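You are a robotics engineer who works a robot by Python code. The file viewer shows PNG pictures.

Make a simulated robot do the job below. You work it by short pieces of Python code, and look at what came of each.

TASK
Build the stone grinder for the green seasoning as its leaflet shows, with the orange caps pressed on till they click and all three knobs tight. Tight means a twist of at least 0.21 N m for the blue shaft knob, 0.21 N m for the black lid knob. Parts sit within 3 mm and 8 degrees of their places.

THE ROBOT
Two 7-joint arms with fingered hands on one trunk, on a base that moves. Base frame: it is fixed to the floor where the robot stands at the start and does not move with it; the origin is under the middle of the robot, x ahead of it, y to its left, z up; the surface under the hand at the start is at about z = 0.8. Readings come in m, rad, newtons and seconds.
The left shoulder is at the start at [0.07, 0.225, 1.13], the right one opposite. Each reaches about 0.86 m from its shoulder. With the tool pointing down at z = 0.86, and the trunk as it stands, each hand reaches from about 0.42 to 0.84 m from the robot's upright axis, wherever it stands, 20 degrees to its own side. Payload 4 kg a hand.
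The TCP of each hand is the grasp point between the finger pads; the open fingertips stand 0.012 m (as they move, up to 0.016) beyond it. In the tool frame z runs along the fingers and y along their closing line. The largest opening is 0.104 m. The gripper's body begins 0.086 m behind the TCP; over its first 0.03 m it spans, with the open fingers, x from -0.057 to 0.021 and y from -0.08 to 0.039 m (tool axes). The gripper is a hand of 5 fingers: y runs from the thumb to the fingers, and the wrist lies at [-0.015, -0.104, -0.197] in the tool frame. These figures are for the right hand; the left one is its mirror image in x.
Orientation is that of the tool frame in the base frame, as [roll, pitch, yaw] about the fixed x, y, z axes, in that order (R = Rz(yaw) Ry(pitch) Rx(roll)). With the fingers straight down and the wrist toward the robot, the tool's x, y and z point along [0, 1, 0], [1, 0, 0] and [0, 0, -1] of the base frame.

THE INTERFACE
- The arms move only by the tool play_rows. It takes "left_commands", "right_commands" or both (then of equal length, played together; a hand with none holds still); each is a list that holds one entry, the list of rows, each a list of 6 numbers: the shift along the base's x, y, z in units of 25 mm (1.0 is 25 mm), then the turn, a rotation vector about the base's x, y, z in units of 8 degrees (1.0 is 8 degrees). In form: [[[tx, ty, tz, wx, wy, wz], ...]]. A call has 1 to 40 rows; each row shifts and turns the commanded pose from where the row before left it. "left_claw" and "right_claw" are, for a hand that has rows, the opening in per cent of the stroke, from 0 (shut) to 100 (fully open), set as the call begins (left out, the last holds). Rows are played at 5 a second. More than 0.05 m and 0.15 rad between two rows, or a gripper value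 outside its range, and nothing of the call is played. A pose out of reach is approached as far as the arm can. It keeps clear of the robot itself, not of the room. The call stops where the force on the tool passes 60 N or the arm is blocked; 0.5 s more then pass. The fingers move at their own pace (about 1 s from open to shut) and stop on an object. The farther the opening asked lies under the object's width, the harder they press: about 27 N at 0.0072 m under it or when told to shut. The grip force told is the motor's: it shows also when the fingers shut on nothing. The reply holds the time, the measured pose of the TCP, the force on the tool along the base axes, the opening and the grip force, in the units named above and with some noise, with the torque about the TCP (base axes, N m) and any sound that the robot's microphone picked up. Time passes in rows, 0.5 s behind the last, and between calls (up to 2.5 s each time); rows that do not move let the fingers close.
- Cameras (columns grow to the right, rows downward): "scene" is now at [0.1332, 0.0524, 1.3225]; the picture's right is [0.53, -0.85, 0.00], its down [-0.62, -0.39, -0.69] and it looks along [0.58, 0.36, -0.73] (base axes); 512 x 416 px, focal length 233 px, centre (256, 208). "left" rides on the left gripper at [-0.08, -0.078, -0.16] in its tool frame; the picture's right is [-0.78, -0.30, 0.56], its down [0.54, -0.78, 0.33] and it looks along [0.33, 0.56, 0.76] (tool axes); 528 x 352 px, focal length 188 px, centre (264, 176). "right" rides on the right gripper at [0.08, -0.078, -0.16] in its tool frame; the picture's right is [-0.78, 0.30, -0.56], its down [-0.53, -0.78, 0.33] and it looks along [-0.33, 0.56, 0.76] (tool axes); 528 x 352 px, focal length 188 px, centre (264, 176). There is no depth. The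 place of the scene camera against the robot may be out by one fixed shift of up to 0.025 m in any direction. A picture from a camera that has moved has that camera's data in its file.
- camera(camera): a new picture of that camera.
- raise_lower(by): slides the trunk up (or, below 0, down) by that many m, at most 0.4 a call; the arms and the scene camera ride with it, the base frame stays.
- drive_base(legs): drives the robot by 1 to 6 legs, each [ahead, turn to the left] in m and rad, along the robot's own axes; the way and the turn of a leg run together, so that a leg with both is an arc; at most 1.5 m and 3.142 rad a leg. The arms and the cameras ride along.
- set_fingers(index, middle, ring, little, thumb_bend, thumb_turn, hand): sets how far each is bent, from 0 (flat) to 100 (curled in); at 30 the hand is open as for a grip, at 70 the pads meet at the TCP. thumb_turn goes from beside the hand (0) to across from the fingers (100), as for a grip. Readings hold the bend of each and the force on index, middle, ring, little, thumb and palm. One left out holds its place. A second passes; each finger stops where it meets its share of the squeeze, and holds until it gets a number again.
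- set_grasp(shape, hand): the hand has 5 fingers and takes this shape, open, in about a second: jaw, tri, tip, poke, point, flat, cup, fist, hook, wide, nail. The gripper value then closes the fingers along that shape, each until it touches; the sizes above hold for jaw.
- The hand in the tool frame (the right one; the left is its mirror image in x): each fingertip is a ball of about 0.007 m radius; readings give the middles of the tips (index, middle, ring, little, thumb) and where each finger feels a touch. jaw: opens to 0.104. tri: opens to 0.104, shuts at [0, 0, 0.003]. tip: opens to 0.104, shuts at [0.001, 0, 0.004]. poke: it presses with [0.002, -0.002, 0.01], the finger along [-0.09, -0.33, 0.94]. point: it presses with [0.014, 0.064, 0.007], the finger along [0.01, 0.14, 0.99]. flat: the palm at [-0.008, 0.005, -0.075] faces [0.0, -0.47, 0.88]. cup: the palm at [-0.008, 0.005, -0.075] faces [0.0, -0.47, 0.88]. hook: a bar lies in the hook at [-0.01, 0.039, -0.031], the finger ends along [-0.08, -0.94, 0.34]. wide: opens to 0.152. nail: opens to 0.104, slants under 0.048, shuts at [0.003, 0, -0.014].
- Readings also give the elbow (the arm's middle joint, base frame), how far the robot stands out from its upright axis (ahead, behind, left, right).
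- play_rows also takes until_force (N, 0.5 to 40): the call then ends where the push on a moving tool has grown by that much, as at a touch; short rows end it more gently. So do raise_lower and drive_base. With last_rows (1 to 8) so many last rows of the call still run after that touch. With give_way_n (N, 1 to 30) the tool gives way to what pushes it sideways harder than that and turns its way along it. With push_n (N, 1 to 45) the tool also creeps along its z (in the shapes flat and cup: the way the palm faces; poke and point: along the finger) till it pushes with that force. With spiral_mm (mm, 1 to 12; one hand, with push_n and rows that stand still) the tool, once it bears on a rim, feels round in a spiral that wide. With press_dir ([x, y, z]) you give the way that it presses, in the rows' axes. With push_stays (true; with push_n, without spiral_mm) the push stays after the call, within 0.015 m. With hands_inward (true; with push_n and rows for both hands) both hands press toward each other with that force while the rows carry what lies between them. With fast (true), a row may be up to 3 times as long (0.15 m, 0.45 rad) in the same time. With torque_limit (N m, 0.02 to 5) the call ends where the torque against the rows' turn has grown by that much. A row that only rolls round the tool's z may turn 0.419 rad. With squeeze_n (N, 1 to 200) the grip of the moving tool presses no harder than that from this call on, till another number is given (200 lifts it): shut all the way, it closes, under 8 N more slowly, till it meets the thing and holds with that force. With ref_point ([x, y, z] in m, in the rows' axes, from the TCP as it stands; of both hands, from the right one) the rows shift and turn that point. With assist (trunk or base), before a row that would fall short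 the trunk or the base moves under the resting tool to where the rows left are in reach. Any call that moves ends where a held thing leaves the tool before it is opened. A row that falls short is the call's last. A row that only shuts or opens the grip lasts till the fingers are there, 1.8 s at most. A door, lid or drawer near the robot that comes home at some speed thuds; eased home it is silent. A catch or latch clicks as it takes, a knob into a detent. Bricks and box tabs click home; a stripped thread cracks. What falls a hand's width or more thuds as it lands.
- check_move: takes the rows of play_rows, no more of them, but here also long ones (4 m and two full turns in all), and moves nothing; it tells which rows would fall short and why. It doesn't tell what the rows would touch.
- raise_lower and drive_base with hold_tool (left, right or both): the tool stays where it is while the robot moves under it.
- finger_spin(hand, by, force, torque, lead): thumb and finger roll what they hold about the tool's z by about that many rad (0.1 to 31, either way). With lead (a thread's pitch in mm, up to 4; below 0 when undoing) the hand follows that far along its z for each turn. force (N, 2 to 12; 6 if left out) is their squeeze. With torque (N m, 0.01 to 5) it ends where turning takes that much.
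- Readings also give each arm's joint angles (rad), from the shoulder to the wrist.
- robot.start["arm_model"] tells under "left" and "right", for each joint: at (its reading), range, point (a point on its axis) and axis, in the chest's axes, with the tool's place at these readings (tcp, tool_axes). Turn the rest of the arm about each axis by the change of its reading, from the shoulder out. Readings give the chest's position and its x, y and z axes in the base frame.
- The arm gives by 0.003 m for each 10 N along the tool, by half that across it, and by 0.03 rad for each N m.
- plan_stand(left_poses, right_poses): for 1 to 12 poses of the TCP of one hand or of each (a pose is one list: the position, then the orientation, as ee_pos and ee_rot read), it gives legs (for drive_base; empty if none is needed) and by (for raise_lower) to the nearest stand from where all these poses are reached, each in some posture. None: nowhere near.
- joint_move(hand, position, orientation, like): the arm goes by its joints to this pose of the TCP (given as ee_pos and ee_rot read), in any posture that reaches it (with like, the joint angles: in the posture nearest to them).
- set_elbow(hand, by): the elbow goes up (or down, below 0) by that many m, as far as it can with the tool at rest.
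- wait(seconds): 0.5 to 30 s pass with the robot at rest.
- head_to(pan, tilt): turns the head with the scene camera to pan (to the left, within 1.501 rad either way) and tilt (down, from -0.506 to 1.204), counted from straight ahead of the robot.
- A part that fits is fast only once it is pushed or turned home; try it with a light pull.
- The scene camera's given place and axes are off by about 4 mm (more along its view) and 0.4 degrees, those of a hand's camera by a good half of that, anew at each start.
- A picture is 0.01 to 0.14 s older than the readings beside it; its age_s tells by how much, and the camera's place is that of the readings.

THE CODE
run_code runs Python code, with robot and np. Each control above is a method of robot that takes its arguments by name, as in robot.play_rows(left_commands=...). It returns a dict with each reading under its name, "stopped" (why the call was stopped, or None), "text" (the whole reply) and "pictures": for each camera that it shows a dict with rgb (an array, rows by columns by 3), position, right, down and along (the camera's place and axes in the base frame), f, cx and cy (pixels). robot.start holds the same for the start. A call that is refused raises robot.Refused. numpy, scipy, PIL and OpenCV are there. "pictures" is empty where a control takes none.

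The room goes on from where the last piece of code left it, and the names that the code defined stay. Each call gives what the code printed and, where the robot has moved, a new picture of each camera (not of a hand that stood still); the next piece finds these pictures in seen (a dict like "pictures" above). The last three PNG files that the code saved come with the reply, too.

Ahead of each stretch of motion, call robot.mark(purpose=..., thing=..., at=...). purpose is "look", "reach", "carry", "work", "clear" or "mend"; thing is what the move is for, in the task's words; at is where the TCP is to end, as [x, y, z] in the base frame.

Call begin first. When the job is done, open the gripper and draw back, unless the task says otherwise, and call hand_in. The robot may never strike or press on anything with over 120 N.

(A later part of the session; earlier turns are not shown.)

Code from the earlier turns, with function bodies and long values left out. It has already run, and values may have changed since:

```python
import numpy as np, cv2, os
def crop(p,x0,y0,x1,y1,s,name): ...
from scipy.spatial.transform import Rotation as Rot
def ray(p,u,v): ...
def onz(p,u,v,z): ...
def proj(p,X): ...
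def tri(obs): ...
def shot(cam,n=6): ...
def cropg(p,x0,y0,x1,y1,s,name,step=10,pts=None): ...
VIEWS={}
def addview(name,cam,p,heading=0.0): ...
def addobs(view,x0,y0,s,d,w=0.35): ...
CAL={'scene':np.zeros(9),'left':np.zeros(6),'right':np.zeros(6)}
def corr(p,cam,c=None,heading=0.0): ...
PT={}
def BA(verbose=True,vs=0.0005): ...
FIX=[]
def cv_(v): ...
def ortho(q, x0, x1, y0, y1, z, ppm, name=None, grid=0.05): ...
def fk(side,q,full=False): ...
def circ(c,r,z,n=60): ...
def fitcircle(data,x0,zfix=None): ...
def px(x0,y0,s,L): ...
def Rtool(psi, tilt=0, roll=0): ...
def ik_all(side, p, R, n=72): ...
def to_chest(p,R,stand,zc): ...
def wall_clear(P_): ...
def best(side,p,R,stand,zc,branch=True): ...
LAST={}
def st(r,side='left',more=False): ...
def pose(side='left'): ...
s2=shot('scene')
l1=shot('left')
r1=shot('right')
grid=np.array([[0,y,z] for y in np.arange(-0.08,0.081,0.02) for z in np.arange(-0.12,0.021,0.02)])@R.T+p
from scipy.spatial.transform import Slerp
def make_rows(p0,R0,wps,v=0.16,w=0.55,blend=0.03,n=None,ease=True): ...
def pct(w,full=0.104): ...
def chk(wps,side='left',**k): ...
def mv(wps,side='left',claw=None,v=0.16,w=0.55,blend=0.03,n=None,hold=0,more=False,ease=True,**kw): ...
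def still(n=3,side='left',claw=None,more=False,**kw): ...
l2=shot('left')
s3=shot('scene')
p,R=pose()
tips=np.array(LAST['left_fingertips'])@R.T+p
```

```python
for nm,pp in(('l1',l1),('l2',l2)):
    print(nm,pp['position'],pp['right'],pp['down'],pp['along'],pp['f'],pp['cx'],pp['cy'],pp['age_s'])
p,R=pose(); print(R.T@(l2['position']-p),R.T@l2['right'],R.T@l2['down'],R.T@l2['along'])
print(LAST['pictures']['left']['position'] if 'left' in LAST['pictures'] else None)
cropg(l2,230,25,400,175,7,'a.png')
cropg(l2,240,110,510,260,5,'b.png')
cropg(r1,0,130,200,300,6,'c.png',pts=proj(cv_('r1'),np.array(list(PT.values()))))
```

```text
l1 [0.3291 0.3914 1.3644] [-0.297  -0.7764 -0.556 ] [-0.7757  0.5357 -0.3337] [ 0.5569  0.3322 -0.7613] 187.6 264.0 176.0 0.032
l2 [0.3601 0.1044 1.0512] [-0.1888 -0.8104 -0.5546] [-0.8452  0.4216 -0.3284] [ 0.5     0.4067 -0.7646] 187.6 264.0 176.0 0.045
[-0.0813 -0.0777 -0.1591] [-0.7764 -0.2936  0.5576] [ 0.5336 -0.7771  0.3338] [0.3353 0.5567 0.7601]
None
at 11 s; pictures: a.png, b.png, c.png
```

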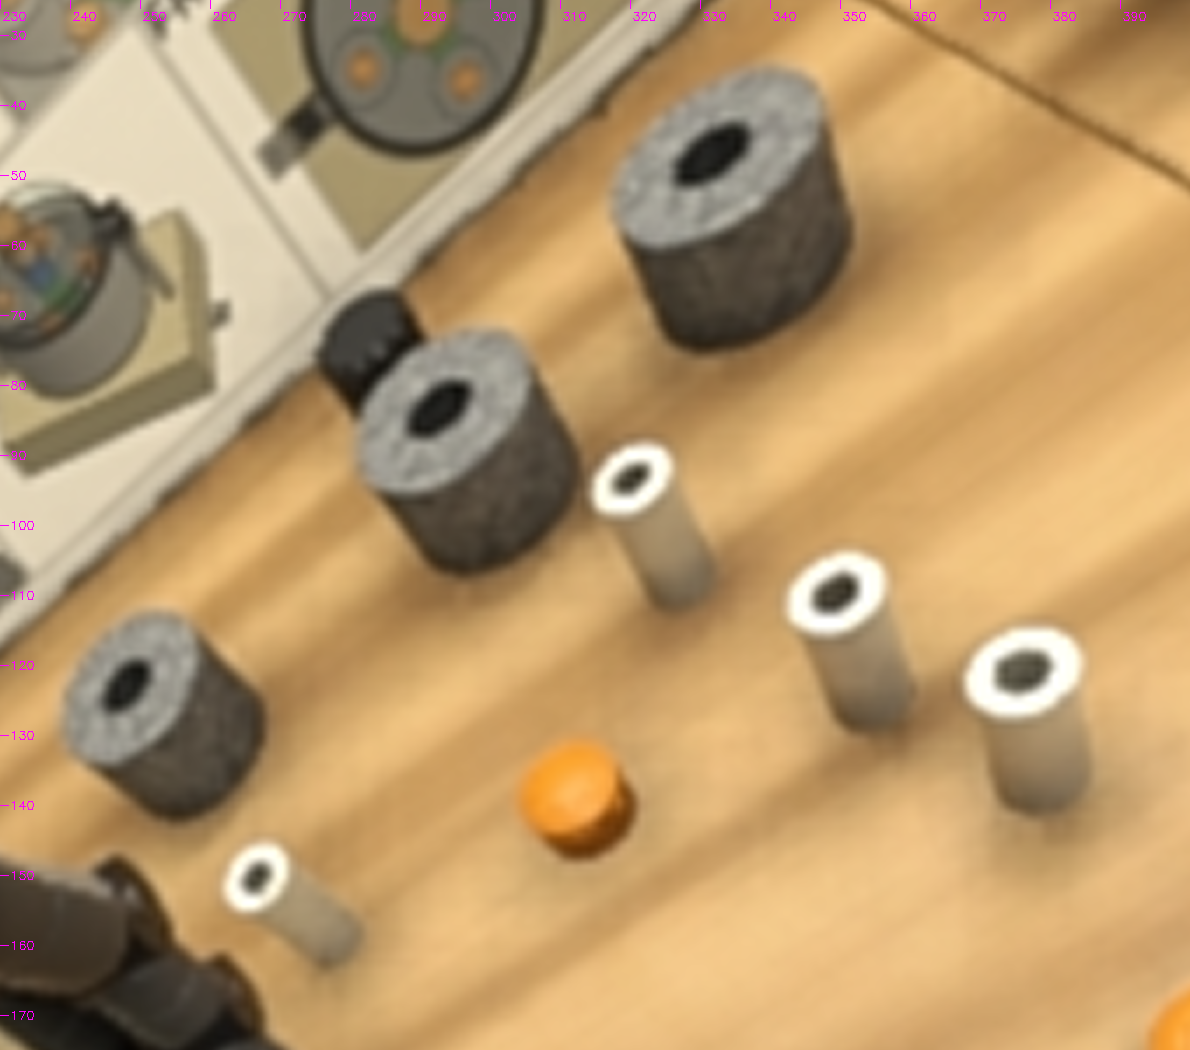

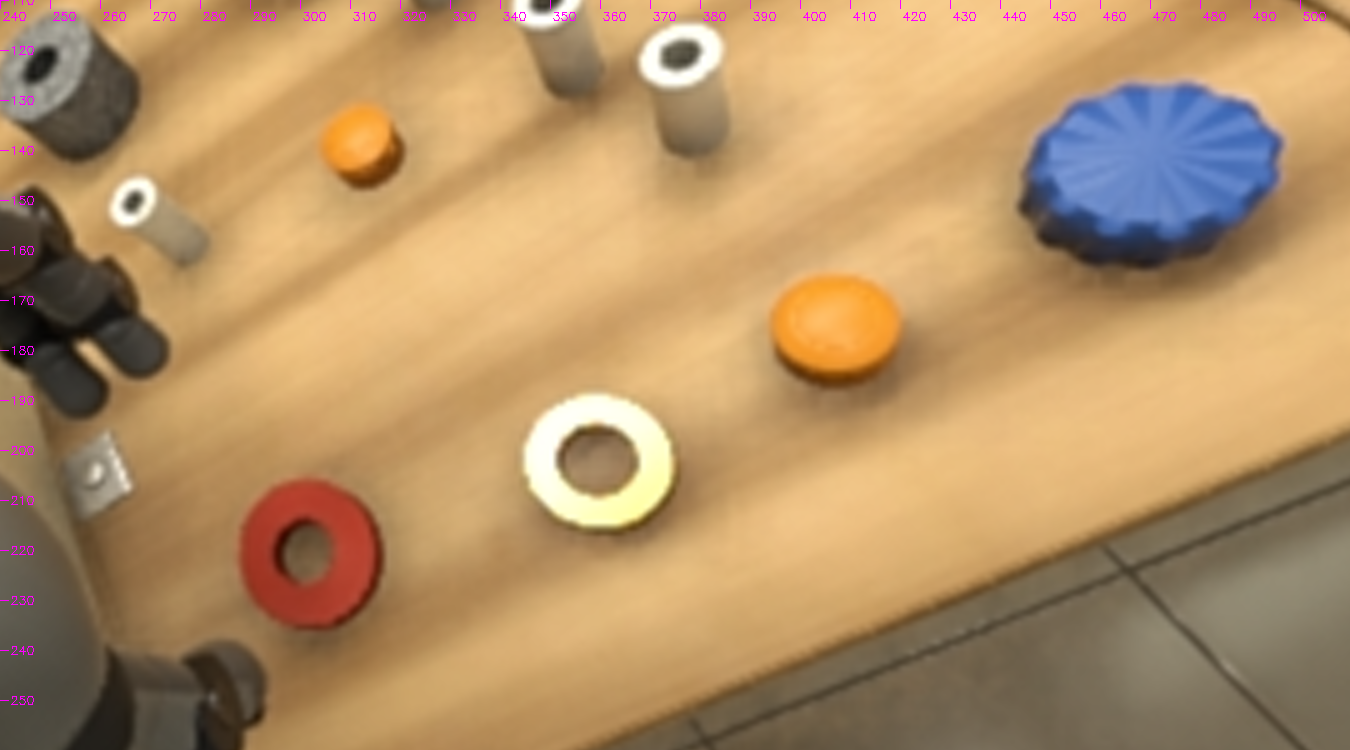

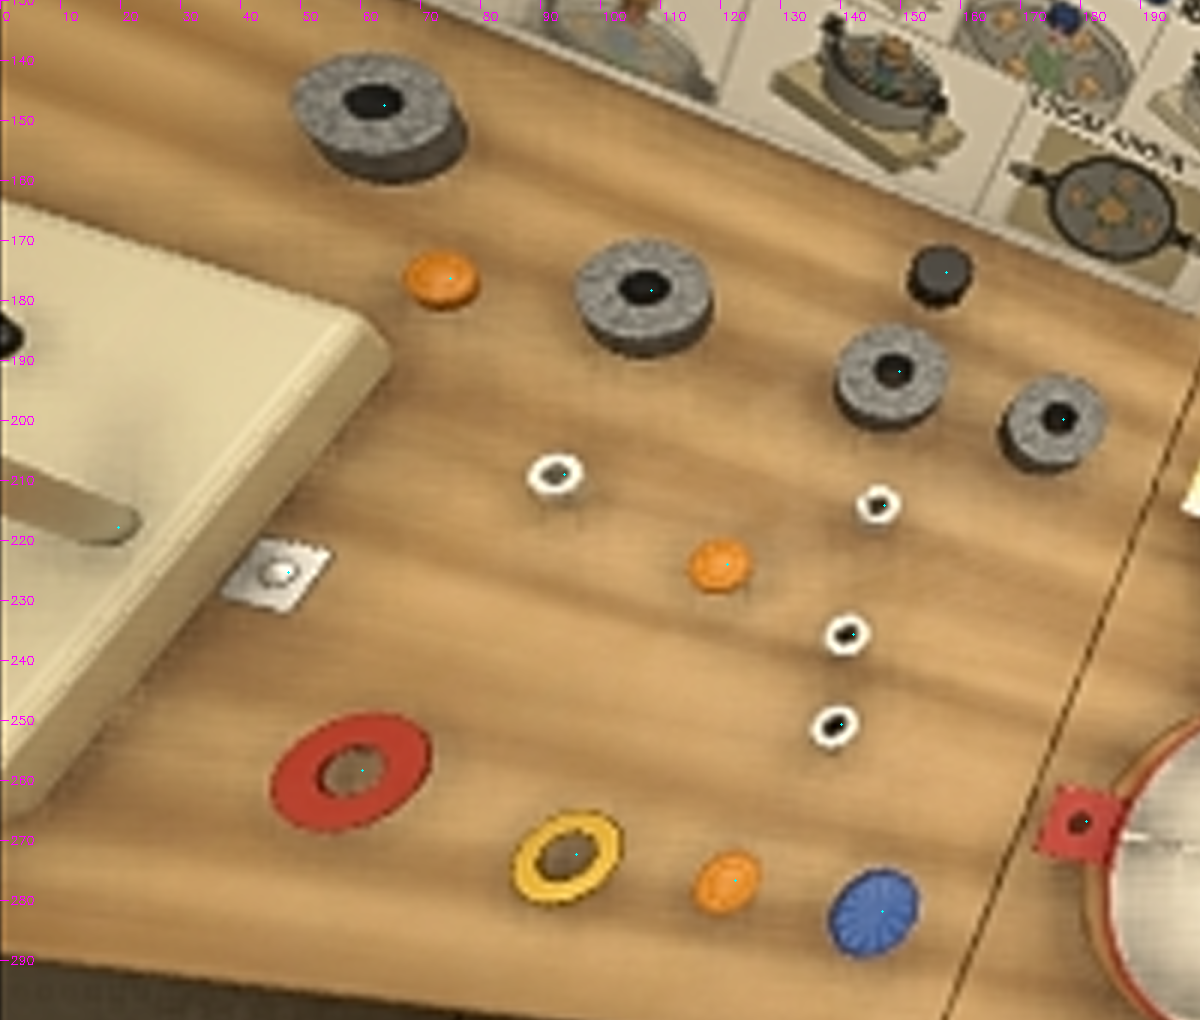

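```python
addobs('l2',230,25,7,dict(st2=(128,685),st3=(441,408),st4=(712,154),bush1=(257,877),bush2=(632,478),bush3=(836,592),bush4=(1023,671)))
addobs('l2',240,110,5,dict(red=(308,552),yel=(598,459),bolt=(95,472)))
addobs('l2',240,110,5,dict(cap2=(356,138),cap3=(834,320),blue=(1153,153)),0.7)
addobs('l2',0,0,2.5,dict(lfTL=(169,110),lfBR=(839,52),rear=(1275,112)),0.6)
addobs('r1',0,130,6,dict(st1=(373,101),st2=(644,287),st3=(893,370),st4=(1058,417),bush1=(555,474),bush2=(878,505),bush3=(847,635),bush4=(835,726),red=(350,771),yel=(567,858),bolt=(279,573),rear=(1078,823)))
addobs('r1',0,130,6,dict(cap1=(440,275),cap2=(720,565),cap3=(728,883),blue=(875,913),bk1=(941,270)),0.7)
addobs('s3',200,150,7,dict(st1=(581,260),st2=(756,390),st3=(956,472),bush1=(709,517),bush2=(957,582),bush3=(941,690),bush4=(940,767),yel=(722,843),pad1=(415,370),postR=(487,336),postL=(84,158),shaft=(276,260)))
addobs('s2',140,115,8,dict(st1=(1145,578),pad1=(955,704),pad3=(659,758),pad4=(840,851),postR=(1037,660),postL=(576,462),shaft=(795,576),bolt=(1081,951)))
import copy
C0=copy.deepcopy(CAL);PT0=copy.deepcopy(PT)
BA()
print({k:np.round((PT[k]-PT0[k])*1000,1) for k in ('red','yel','bush1','st4','shaft','lfTL')})
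for v in VIEWS: print(v,VIEWS[v]['d'])
```

```text
scene [ 0.0012  0.0011 -0.0047  0.0037 -0.002   0.006   0.0009 -0.0138  0.0016]
left [-0.0021  0.0013  0.0018 -0.0023 -0.005   0.0001]
right [ 0.0016  0.0014  0.0014 -0.0003  0.0026 -0.0003]
l0 0.23 [('postL', array([0.7, 0. ])), ('crear', array([0.2, 0.7])), ('lfBR', array([-0.7, -0.7]))]
l2 0.18 []
r0 0.18 [('lfBR', array([-0.2,  0.9]))]
r1 0.13 []
s0 0.23 [('crear', array([ 0.4, -0.6])), ('rear', array([-0.6, -0.1])), ('lfBR', array([-0.3,  0.9]))]
s2 0.21 [('postL', array([-0.1, -0.7]))]
s3 0.17 []
{'red': array([  1.2,  -0.6, -13.4]), 'yel': array([  1.2,  -2.3, -12.5]), 'bush1': array([  3.6,  -0.1, -11.8]), 'st4': array([  6.4,  -3.2, -11.9]), 'shaft': array([ 1.4,  3.7, -9.1]), 'lfTL': array([ 6. ,  4.1, -3.8])}
s0 [-0.0001  0.0003  0.0001 -0.0004 -0.0004 -0.0003]
l0 [ 0.      0.0002  0.0004 -0.0007 -0.0007 -0.0002]
r0 [-0.0003  0.0001 -0.0002 -0.0001 -0.0008  0.0002]
s1 [-0.  0. -0.  0. -0.  0.]
s2 [ 0.0001 -0.0001 -0.0001  0.0003  0.0002  0.0001]
l1 [ 0. -0. -0.  0.  0.  0.]
r1 [ 0.0004 -0.      0.0002  0.0001  0.0012 -0.0003]
l2 [-0.0001 -0.0001 -0.0003  0.0005  0.0002  0.0003]
s3 [ 0.0001 -0.0002 -0.0001  0.0003  0.0001  0.0004]
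at 11 s; pictures: none, as the robot has not moved
```

```python
for k in sorted(PT): print(k,PT[k],end='; ')
print()
c=PT['red']
r=mv([([c[0],c[1],0.822],Rtool(8))],claw=pct(0.050),v=0.1,more=True)
l3=shot('left'); addview('l3','left',l3)
p,R=pose(); tips=np.array(LAST['left_fingertips'])@R.T+p
cropg(l3,240,160,340,270,10,'a.png',10,pts=proj(cv_('l3'),np.vstack([tips,circ(c,0.0195,c[2]),circ(c,0.008,c[2],20)])))
```

```text
bk1 [0.6942 0.1435 0.8288]; blue [0.4395 0.0096 0.8203]; bolt [0.4763 0.2607 0.8046]; bush1 [0.5402 0.2074 0.8382]; bush2 [0.5812 0.1027 0.8382]; bush3 [0.5287 0.0822 0.8382]; bush4 [0.4958 0.0656 0.8382]; cap1 [0.5927 0.2933 0.8161]; cap2 [0.5362 0.1413 0.8161]; cap3 [0.4329 0.0659 0.8161]; crear [ 0.8274 -0.0332  0.8158]; lear [ 0.6543 -0.0281  0.848 ]; lfBL [0.6854 0.4355 0.8059]; lfBR [0.7543 0.0218 0.8059]; lfTL [0.8312 0.4579 1.0696]; lfTR [0.8962 0.0455 1.0695]; pad1 [0.5052 0.3534 0.8654]; pad3 [0.4062 0.4272 0.8654]; pad4 [0.4188 0.3408 0.8654]; postL [0.4419 0.4912 0.9676]; postLb [0.4409 0.4923 0.86  ]; postR [0.472  0.2892 0.9679]; postRb [0.4704 0.2899 0.86  ]; rear [ 0.496  -0.044   0.8479]; red [0.427  0.1965 0.8093]; shaft [0.4561 0.3901 0.9566]; shaftb [0.4554 0.3899 0.8601]; st1 [0.6378 0.3484 0.8366]; st2 [0.6201 0.2312 0.8366]; st3 [0.6376 0.1319 0.8366]; st4 [0.654  0.058  0.8367]; yel [0.4238 0.1202 0.8094]; 
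t 13.0 stop None pos [0.426, 0.1966, 0.8221] rot [3.137, 0.003, 1.708] F [0.7, 0.1, 1.0] T [0.0, 0.01, 0.01] w 0.0487 gf 0.0 ff [0.0, 0.0, 0.0, 0.0, 0.1, 0.0]
    left joints allow a turn about the tool's z of : [4.363, -1.396]
   q [0.148, 0.737, -0.789, 2.093, 0.035, -1.302, 1.119] elbow [0.1221, 0.4346, 1.0196] chest [0.0012, -0.0005, 1.2701] 
   bend [51.0, 51.0, 95.0, 96.0, 51.0, 100.0] tips [[-0.0079, 0.0321, 0.0048], [0.0093, 0.0313, 0.0036], [0.0248, -0.0076, -0.0544], [0.0364, -0.0081, -0.0606], [0.0003, -0.0322, 0.0033]]
   err mm [-1.   0.1  0.1] deg [-0.13 -0.28 -0.14]
at 13 s; pictures: scene, left, a.png
```

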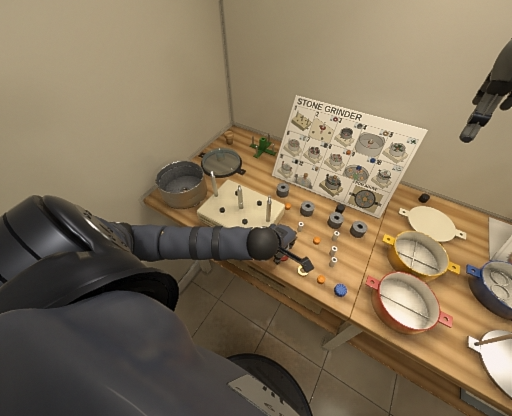

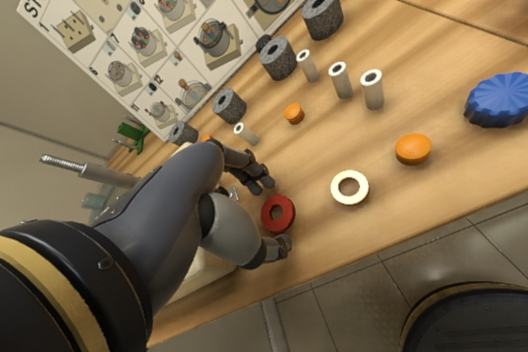

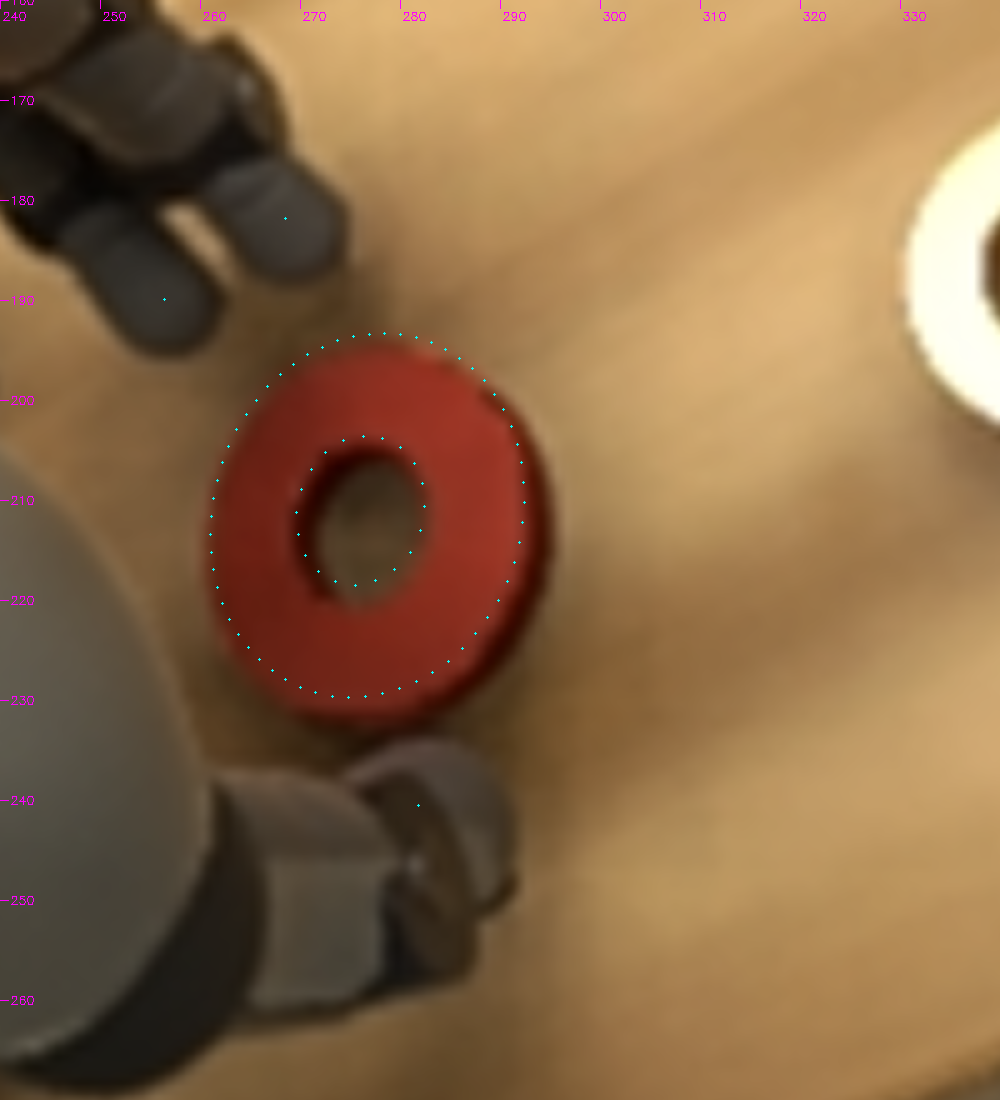

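```python
def blob(q,u,v,rad,dark=True,iters=3):
    # centroid of a dark (or bright) spot near u,v
    g=q['rgb'].astype(float).mean(2); s=6
    for _ in range(iters):
        xs=np.arange(-rad,rad+1e-6,1/s); X,Y=np.meshgrid(xs,xs)
        z=cv2.remap(g.astype(np.float32),(u+X-.5).astype(np.float32),(v+Y-.5).astype(np.float32),cv2.INTER_CUBIC)
        if not dark: z=-z
        m=(X**2+Y**2<=rad**2); ctr=z[X**2+Y**2<=(0.45*rad)**2].min(); hi=np.percentile(z[m],80)
        b=(z<(ctr+hi)/2)&m
        from scipy.ndimage import label
        L,n=label(b); ids=L[(X**2+Y**2<=(0.45*rad)**2)&b]
        if len(ids)==0: return u,v
        k=np.bincount(ids).argmax(); u,v=u+X[L==k].mean(),v+Y[L==k].mean()
    return u,v
def autoobs(view,names,size,dark=True,w=0.35):
    q=cv_(view); out={}
    for n in names:
        u,v=proj(q,PT[n]); d=(PT[n]-q['position'])@q['along']; rad=max(3,size*q['f']/d)
        u2,v2=blob(q,u,v,rad,dark); out[n]=(u2,v2); print(n,np.round([u2,v2],1),np.round([u2-u,v2-v],1),end='; ')
    addobs(view,0,0,1,out,w); print()
autoobs('l3',['bush1','bush2','bush3','bush4'],0.007)
autoobs('l3',['st1','st2','st3'],0.013)
addobs('l3',240,160,10,dict(red=(364,525)))
addobs('l3',0,0,1,dict(postR=(43.5,159.5)),1.0)
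FIX[:]=[]
BA(); c=PT['red']; print(c)
```

```text
bush1 [238.5 128.1] [-0.1  1.1]; bush2 [302.7  55.3] [0.6 0.7]; bush3 [337.   68.6] [1.  0.9]; bush4 [370.7  77.4] [1.5 1.4]; 
st1 [176.  131.1] [-0.5  0.8]; st2 [221.9 100.2] [-0.1  0.9]; st3 [272.7  49.7] [0.4 0.6]; 
scene [ 0.0017  0.0005 -0.0051 -0.0014 -0.0016  0.0083  0.0013 -0.012   0.0044]
left [-0.0021  0.0008  0.0024 -0.0032 -0.003   0.0009]
right [ 0.0015  0.002   0.0014 -0.0008  0.0027 -0.0003]
l0 0.25 [('postL', array([0.9, 0. ])), ('crear', array([0.2, 0.7])), ('lfBR', array([-0.7, -0.7]))]
l2 0.19 [('lfBR', array([-0.3, -0.6]))]
l3 0.37 [('postR', array([ 1.3, -0.8]))]
r0 0.19 [('lfBR', array([-0.2,  0.9]))]
r1 0.13 []
s0 0.25 [('crear', array([ 0.3, -0.7])), ('rear', array([-0.8, -0.1])), ('lfBR', array([-0.4,  0.8]))]
s2 0.21 [('postL', array([-0.1, -0.7]))]
s3 0.19 []
[0.4264 0.196  0.8092]
at 13 s; pictures: none, as the robot has not moved
```

```python
r=mv([([c[0],c[1]-0.0003,0.811],None)],v=0.015,ease=False,until_force=2.5)
```

```text
t 14.6 stop stopped in row 4 (left hand): the force on the tool changed by as much as was asked; the commanded pose now lies on the row's line, as far along as the tool got pos [0.4291, 0.1967, 0.8123] rot [3.137, 0.003, 1.708] F [0.9, -0.5, 0.8] T [0.0, 0.01, 0.04] w 0.0493 gf 0.0 ff [0.0, 0.1, 0.0, 0.1, 0.4, 0.1]
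    left_touch : [None, None, None, None, [-0.0038, -0.0365, 0.0123]]
    left joints allow a turn about the tool's z of : [4.363, -1.396]
    stopped in row 4 (left hand) : the force on the tool changed by as much as was asked; the commanded pose now lies on the row's line, as far along as the tool got
   err mm [2.7 1.  1.3] deg [0. 0. 0.]
at 15 s; pictures: scene, left
```

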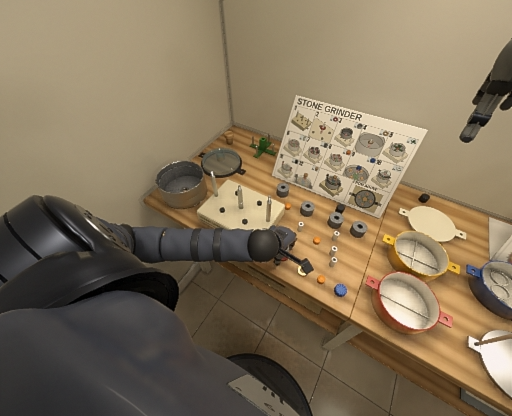

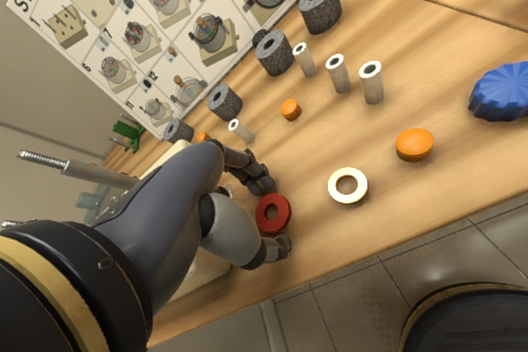

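```python
l4=shot('left'); addview('l4','left',l4)
p,R=pose(); tips=np.array(LAST['left_fingertips'])@R.T+p
print(R.T@(l4['position']-p),LAST['left_fingertips'],LAST['left_joint angles'])
print(fk('left',LAST['left_joint angles'])[0]+LAST['chest position'])
autoobs('l4',['bush1','bush2','bush3','bush4'],0.007)
autoobs('l4',['st1','st2','st3'],0.013)
cropg(l4,240,160,340,270,10,'a.png',10,pts=proj(cv_('l4'),np.vstack([tips,circ(c,0.020,c[2]),circ(c,0.0085,c[2],20)])))
```

```text
[-0.0818 -0.0793 -0.159 ] [[-0.0079, 0.0321, 0.0048], [0.0093, 0.0313, 0.0036], [0.0248, -0.0076, -0.0544], [0.0364, -0.0081, -0.0606], [0.0002, -0.033, 0.0033]] [0.143, 0.726, -0.794, 2.063, 0.021, -1.278, 1.121]
[0.4295 0.1958 0.8133]
bush1 [233.4 124.6] [0.5 0.7]; bush2 [299.4  48.6] [0.3 0.8]; bush3 [334.4  61.6] [0.1 1.1]; bush4 [369.9  69.3] [0.4 0.8]; 
st1 [170.9 128.9] [0.4 0.7]; st2 [217.2  96.4] [0.4 0.7]; st3 [268.8  44.1] [0.3 0.9];
at 15 s; pictures: a.png
```

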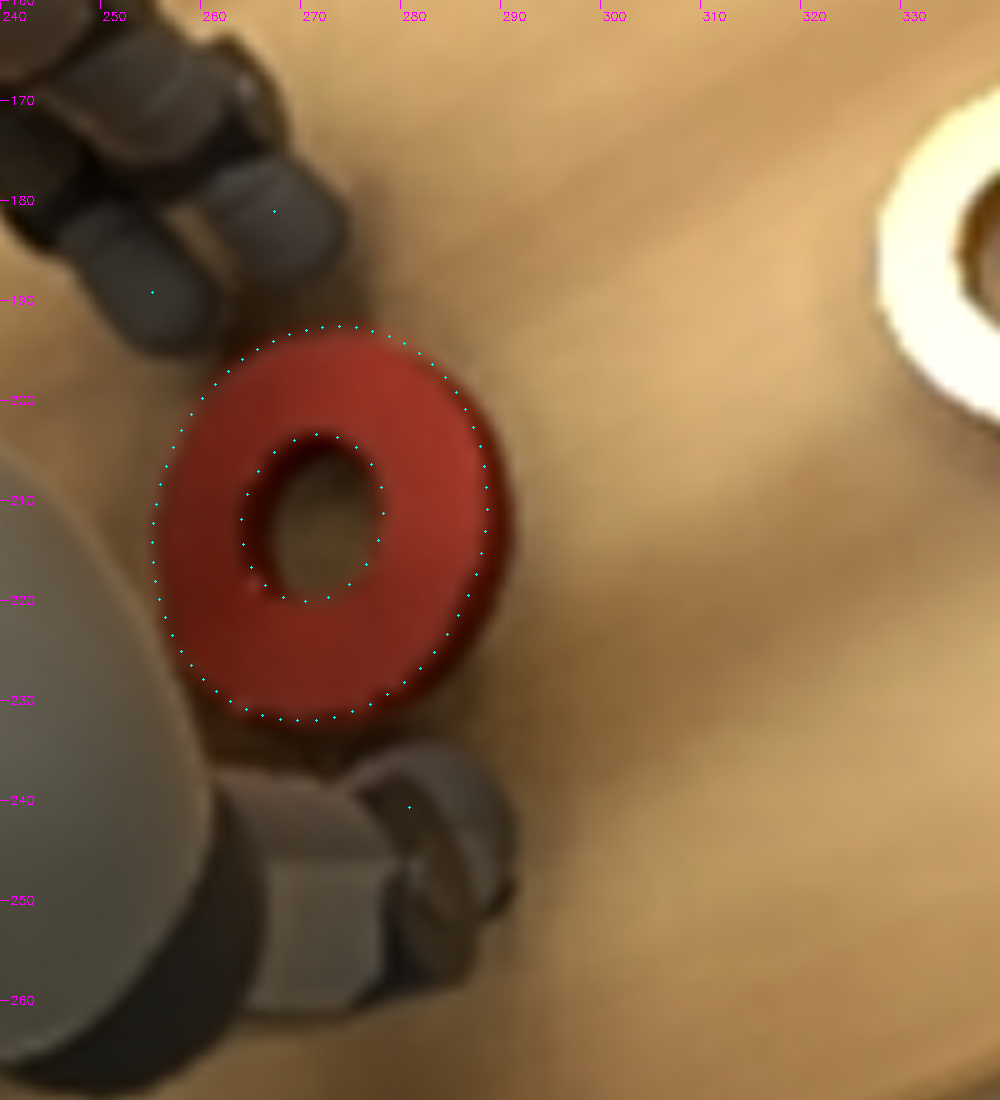

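```python
r=still(2,claw=0,squeeze_n=8,push_n=2,more=True)
robot.mark(purpose="carry",thing="red washer",at=[0.456,0.39,0.885])
p,R=pose()
r=mv([(p+[0,0,0.035],None)],v=0.05,more=True)
l5=shot('left'); addview('l5','left',l5)
p,R=pose(); tips=np.array(LAST['left_fingertips'])@R.T+p
cropg(l5,240,160,340,270,10,'a.png',10,pts=proj(cv_('l5'),np.vstack([tips,circ(p,0.020,p[2]-0.0035),circ(p,0.0085,p[2]-0.0035,20)])))
```

```text
t 16.3 stop None pos [0.4293, 0.1968, 0.8126] rot [3.137, 0.003, 1.71] F [0.9, -1.1, 2.5] T [-0.02, 0.02, -0.03] w 0.0312 gf 7.4 ff [4.1, 4.1, 0.0, 0.1, 8.0, 0.0]
    left_mean force : [-0.18, -0.23, 1.29]
    left_touch : [[-0.0067, 0.0168, 0.0052], [0.0072, 0.0179, 0.0036], None, None, [0.0011, -0.0218, 0.0046]]
    right_mean force : [-0.22, -0.08, -0.16]
    left joints allow a turn about the tool's z of : [4.363, -1.396]
   q [0.143, 0.726, -0.794, 2.063, 0.021, -1.278, 1.122] elbow [0.1172, 0.434, 1.0161] chest [0.0012, -0.0005, 1.2701] 
   bend [59.0, 58.0, 99.0, 100.0, 57.0, 100.0] tips [[-0.0094, 0.0213, 0.0037], [0.009, 0.0237, 0.0045], [0.0251, -0.0073, -0.061], [0.0355, -0.0083, -0.0672], [-0.0002, -0.0256, 0.0028]]
t 17.9 stop None pos [0.4282, 0.1969, 0.8456] rot [3.134, 0.004, 1.708] F [0.7, 0.0, 0.5] T [0.0, 0.01, -0.01] w 0.0312 gf 8.3 ff [4.0, 4.0, 0.1, 0.1, 7.2, 0.0]
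    left_touch : [[-0.0063, 0.0167, 0.0046], [0.0084, 0.0177, 0.0048], None, None, [0.001, -0.0206, 0.0053]]
    left joints allow a turn about the tool's z of : [4.363, -1.396]
   q [0.168, 0.745, -0.763, 2.154, 0.075, -1.368, 1.096] elbow [0.125, 0.4389, 1.026] chest [0.0012, -0.0005, 1.2701] 
   bend [59.0, 58.0, 100.0, 100.0, 57.0, 100.0] tips [[-0.0094, 0.0213, 0.0037], [0.009, 0.0237, 0.0045], [0.0245, -0.0038, -0.0667], [0.0363, -0.0047, -0.0717], [-0.0002, -0.0256, 0.0028]]
   err mm [-1.1  0.1 -2. ] deg [-0.03 -0.18 -0.11]
at 18 s; pictures: scene, left, a.png
```

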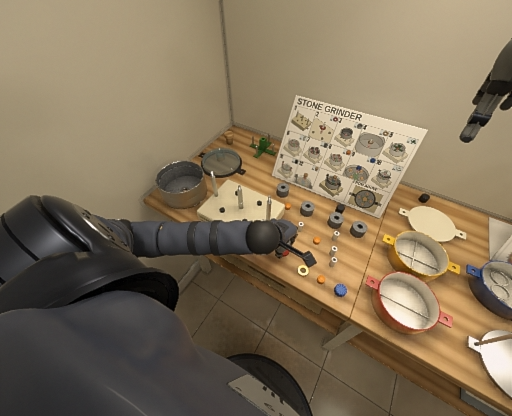

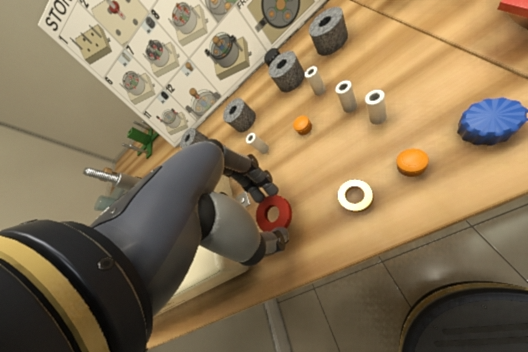

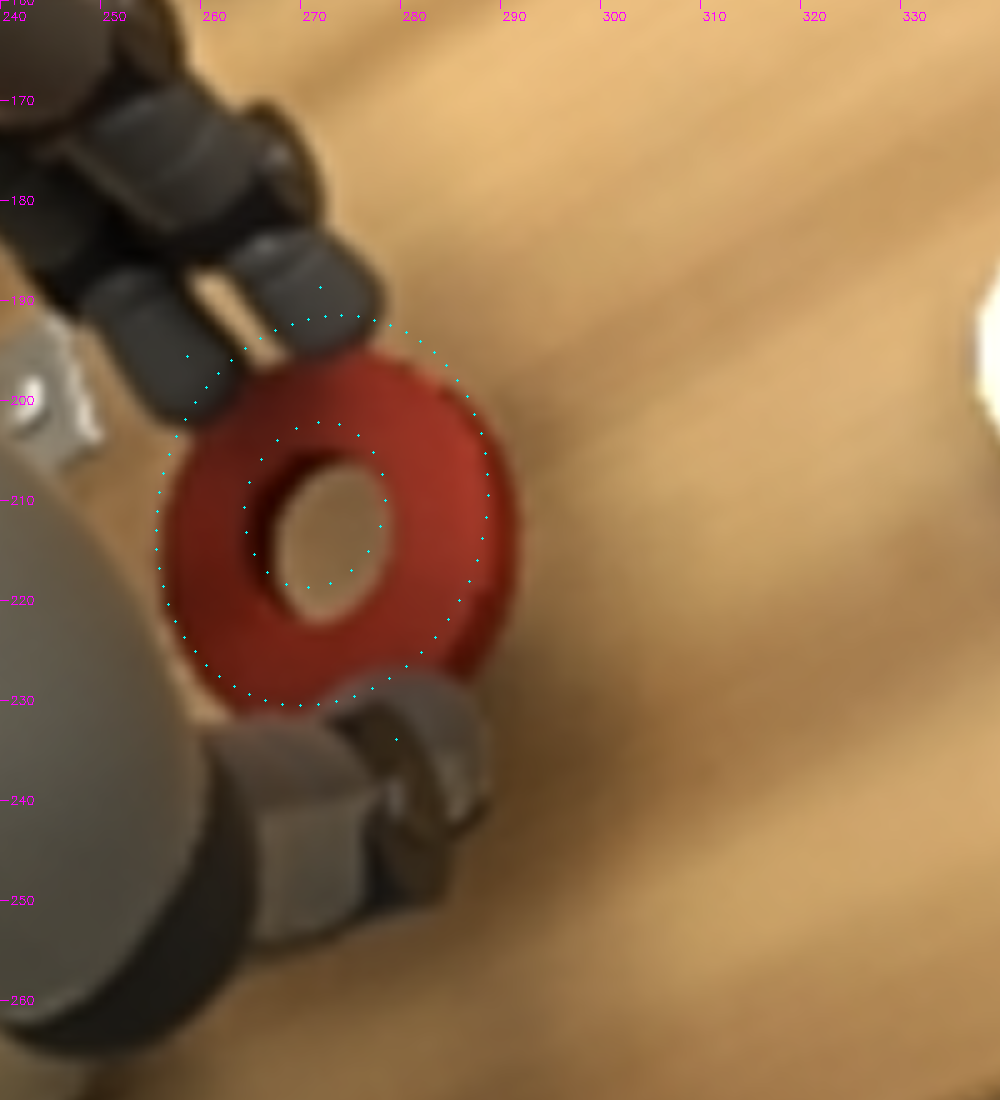

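```python
def camR(q): return np.stack([q['right'],q['down'],q['along']],1)
q=cv_('l5'); p,R=pose()
Xh=onz(q,272.1,213.9,p[2]-0.004); print('hole in tool',R.T@(Xh-p))
HELD=camR(q).T@(Xh-q['position'])
s=PT['shaft']
wps=[([0.462,0.205,1.0],Rtool(8)),([s[0]+0.002,s[1],1.0],Rtool(8))]
chk(wps,v=0.2)
r=mv(wps,v=0.2,more=True)
l6=shot('left'); addview('l6','left',l6); s4=shot('scene'); addview('s4','scene',s4)
cropg(l6,240,160,360,270,10,'a.png',10,pts=proj(cv_('l6'),np.array([PT['shaft'],PT['shaftb']])))
cropg(l6,0,0,528,352,2.5,'b.png',50,pts=proj(cv_('l6'),np.array(list(PT.values()))))
cropg(s4,190,130,300,240,10,'c.png',10)
```

```text
hole in tool [ 0.0008 -0.0036  0.004 ]
11 rows; every row is in reach
t 20.4 stop None pos [0.4573, 0.3897, 1.0017] rot [3.14, -0.003, 1.717] F [-0.5, 0.3, 1.2] T [-0.03, 0.02, -0.02] w 0.0309 gf 8.5 ff [3.8, 3.9, 0.0, 0.0, 6.3, 0.1]
    left_touch : [[-0.0072, 0.0168, 0.0051], [0.0078, 0.0179, 0.0054], None, None, [0.0018, -0.0196, 0.0057]]
    left joints allow a turn about the tool's z of : [3.665, -2.094]
   q [-0.075, 1.297, -0.01, 2.175, 0.843, -1.18, 0.801] elbow [0.0815, 0.5429, 1.1775] chest [0.0012, -0.0005, 1.27] 
   bend [59.0, 58.0, 100.0, 100.0, 57.0, 100.0] tips [[-0.0094, 0.0213, 0.0037], [0.009, 0.0237, 0.0045], [0.0245, -0.0038, -0.0667], [0.0363, -0.0047, -0.0717], [-0.0002, -0.0256, 0.0028]]
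   err mm [ 0.2 -0.   1.7] deg [ 0.18 -0.07  0.38]
at 20 s; pictures: scene, left, a.png, b.png, c.png
```

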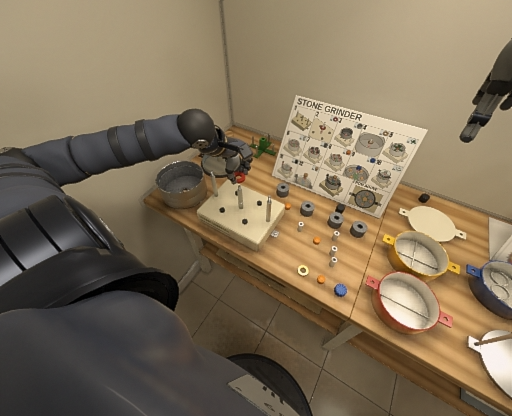

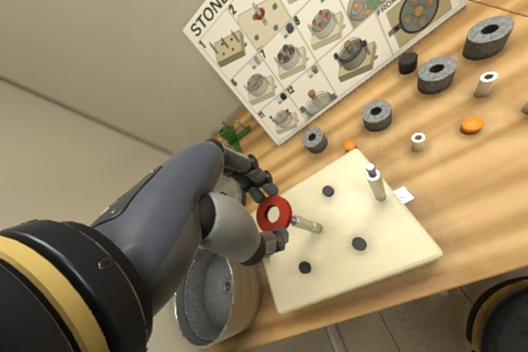

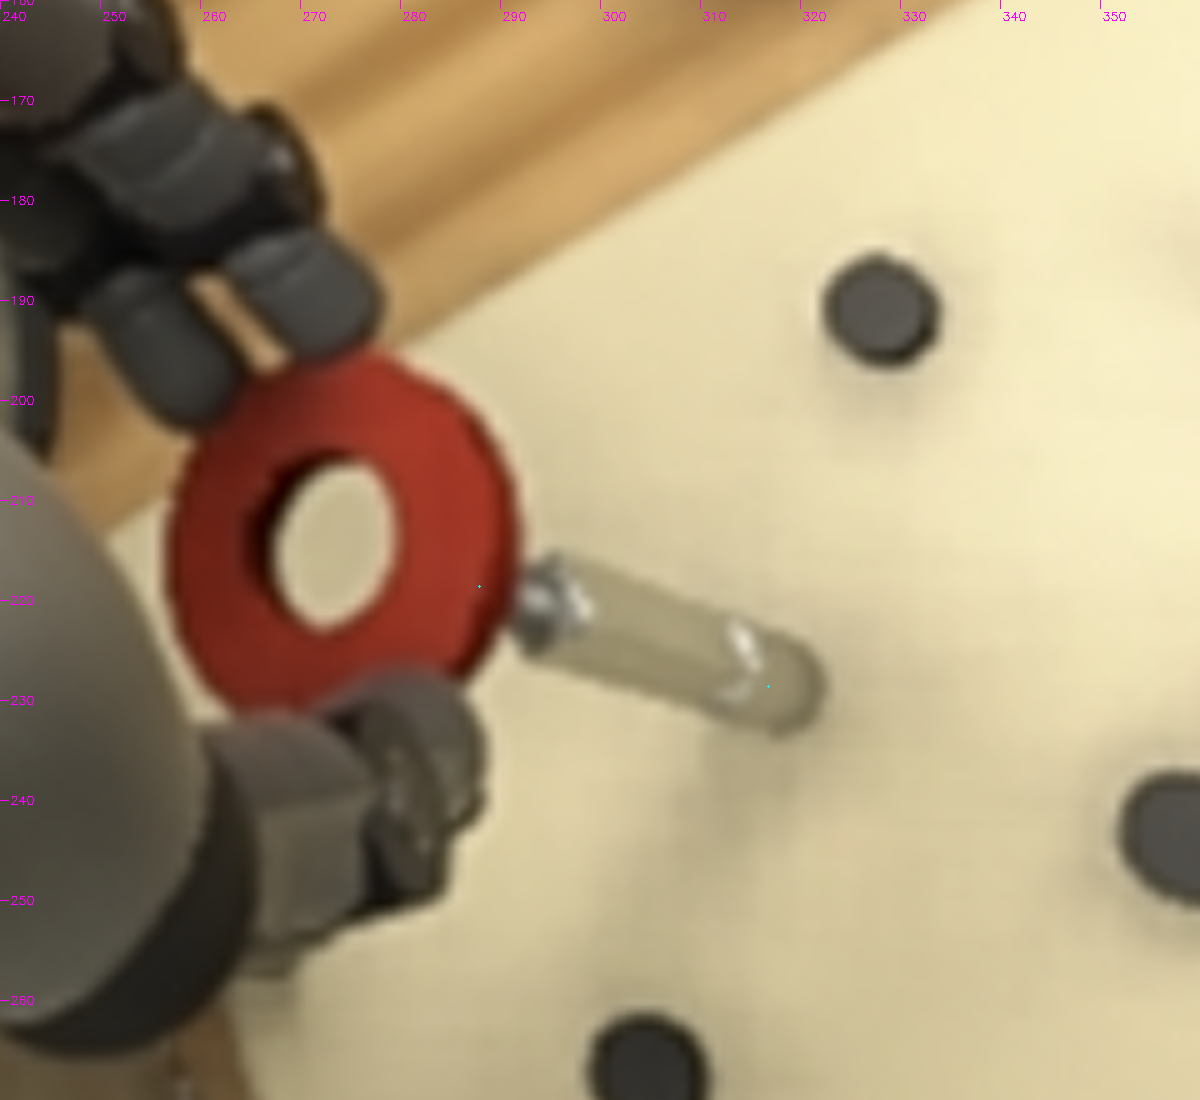

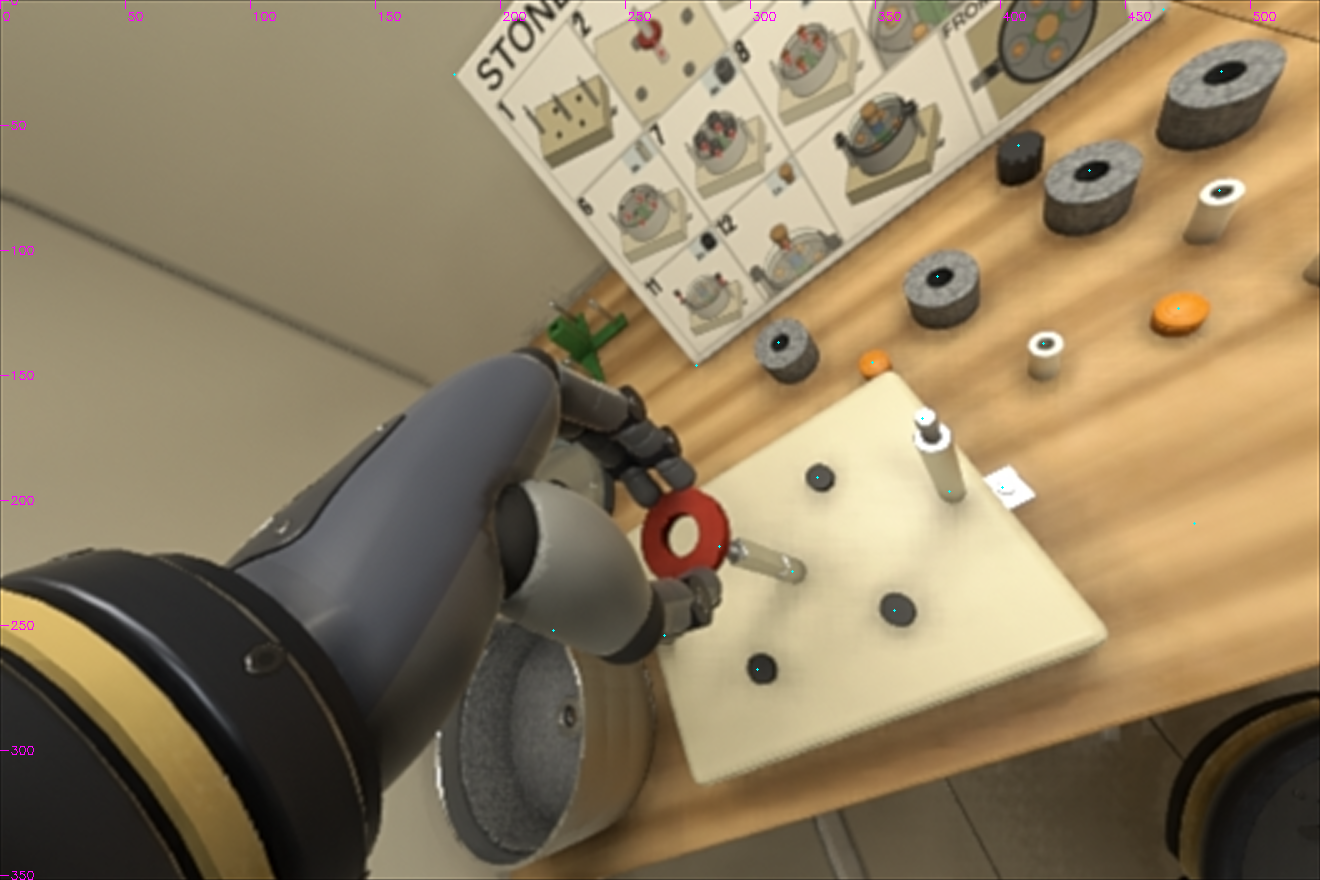

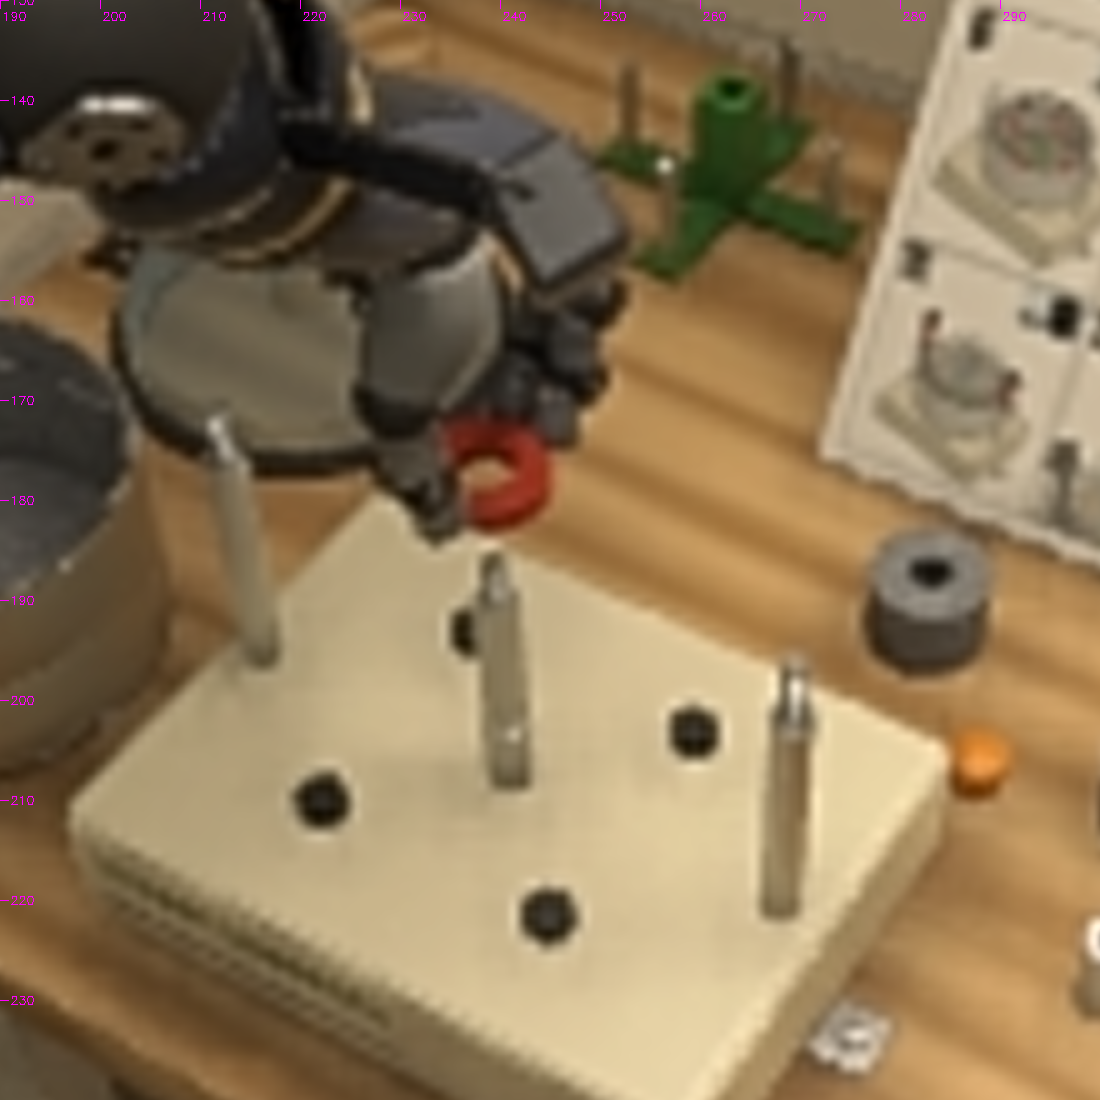

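```python
autoobs('l6',['st1','st2','st3','st4'],0.013)
autoobs('l6',['bush1','bush2'],0.007)
addobs('l6',240,160,10,dict(pad1=(879,308),pad3=(644,1069)))
addobs('l6',240,160,10,dict(shaftb=(774,686)),0.5)
cropg(l6,340,140,420,260,10,'a.png',10)
cropg(l6,160,230,280,352,9,'b.png',10)
```

```text
st1 [312.1 137.1] [0.8 0.3]; st2 [376.  111.1] [0.9 0.3]; st3 [436.9  68.6] [1.  0.4]; st4 [490.   29.3] [1.2 0.5]; 
bush1 [418.3 137.6] [1.  0.4]; bush2 [488.8  76.7] [1.  0.4];
at 20 s; pictures: a.png, b.png
```

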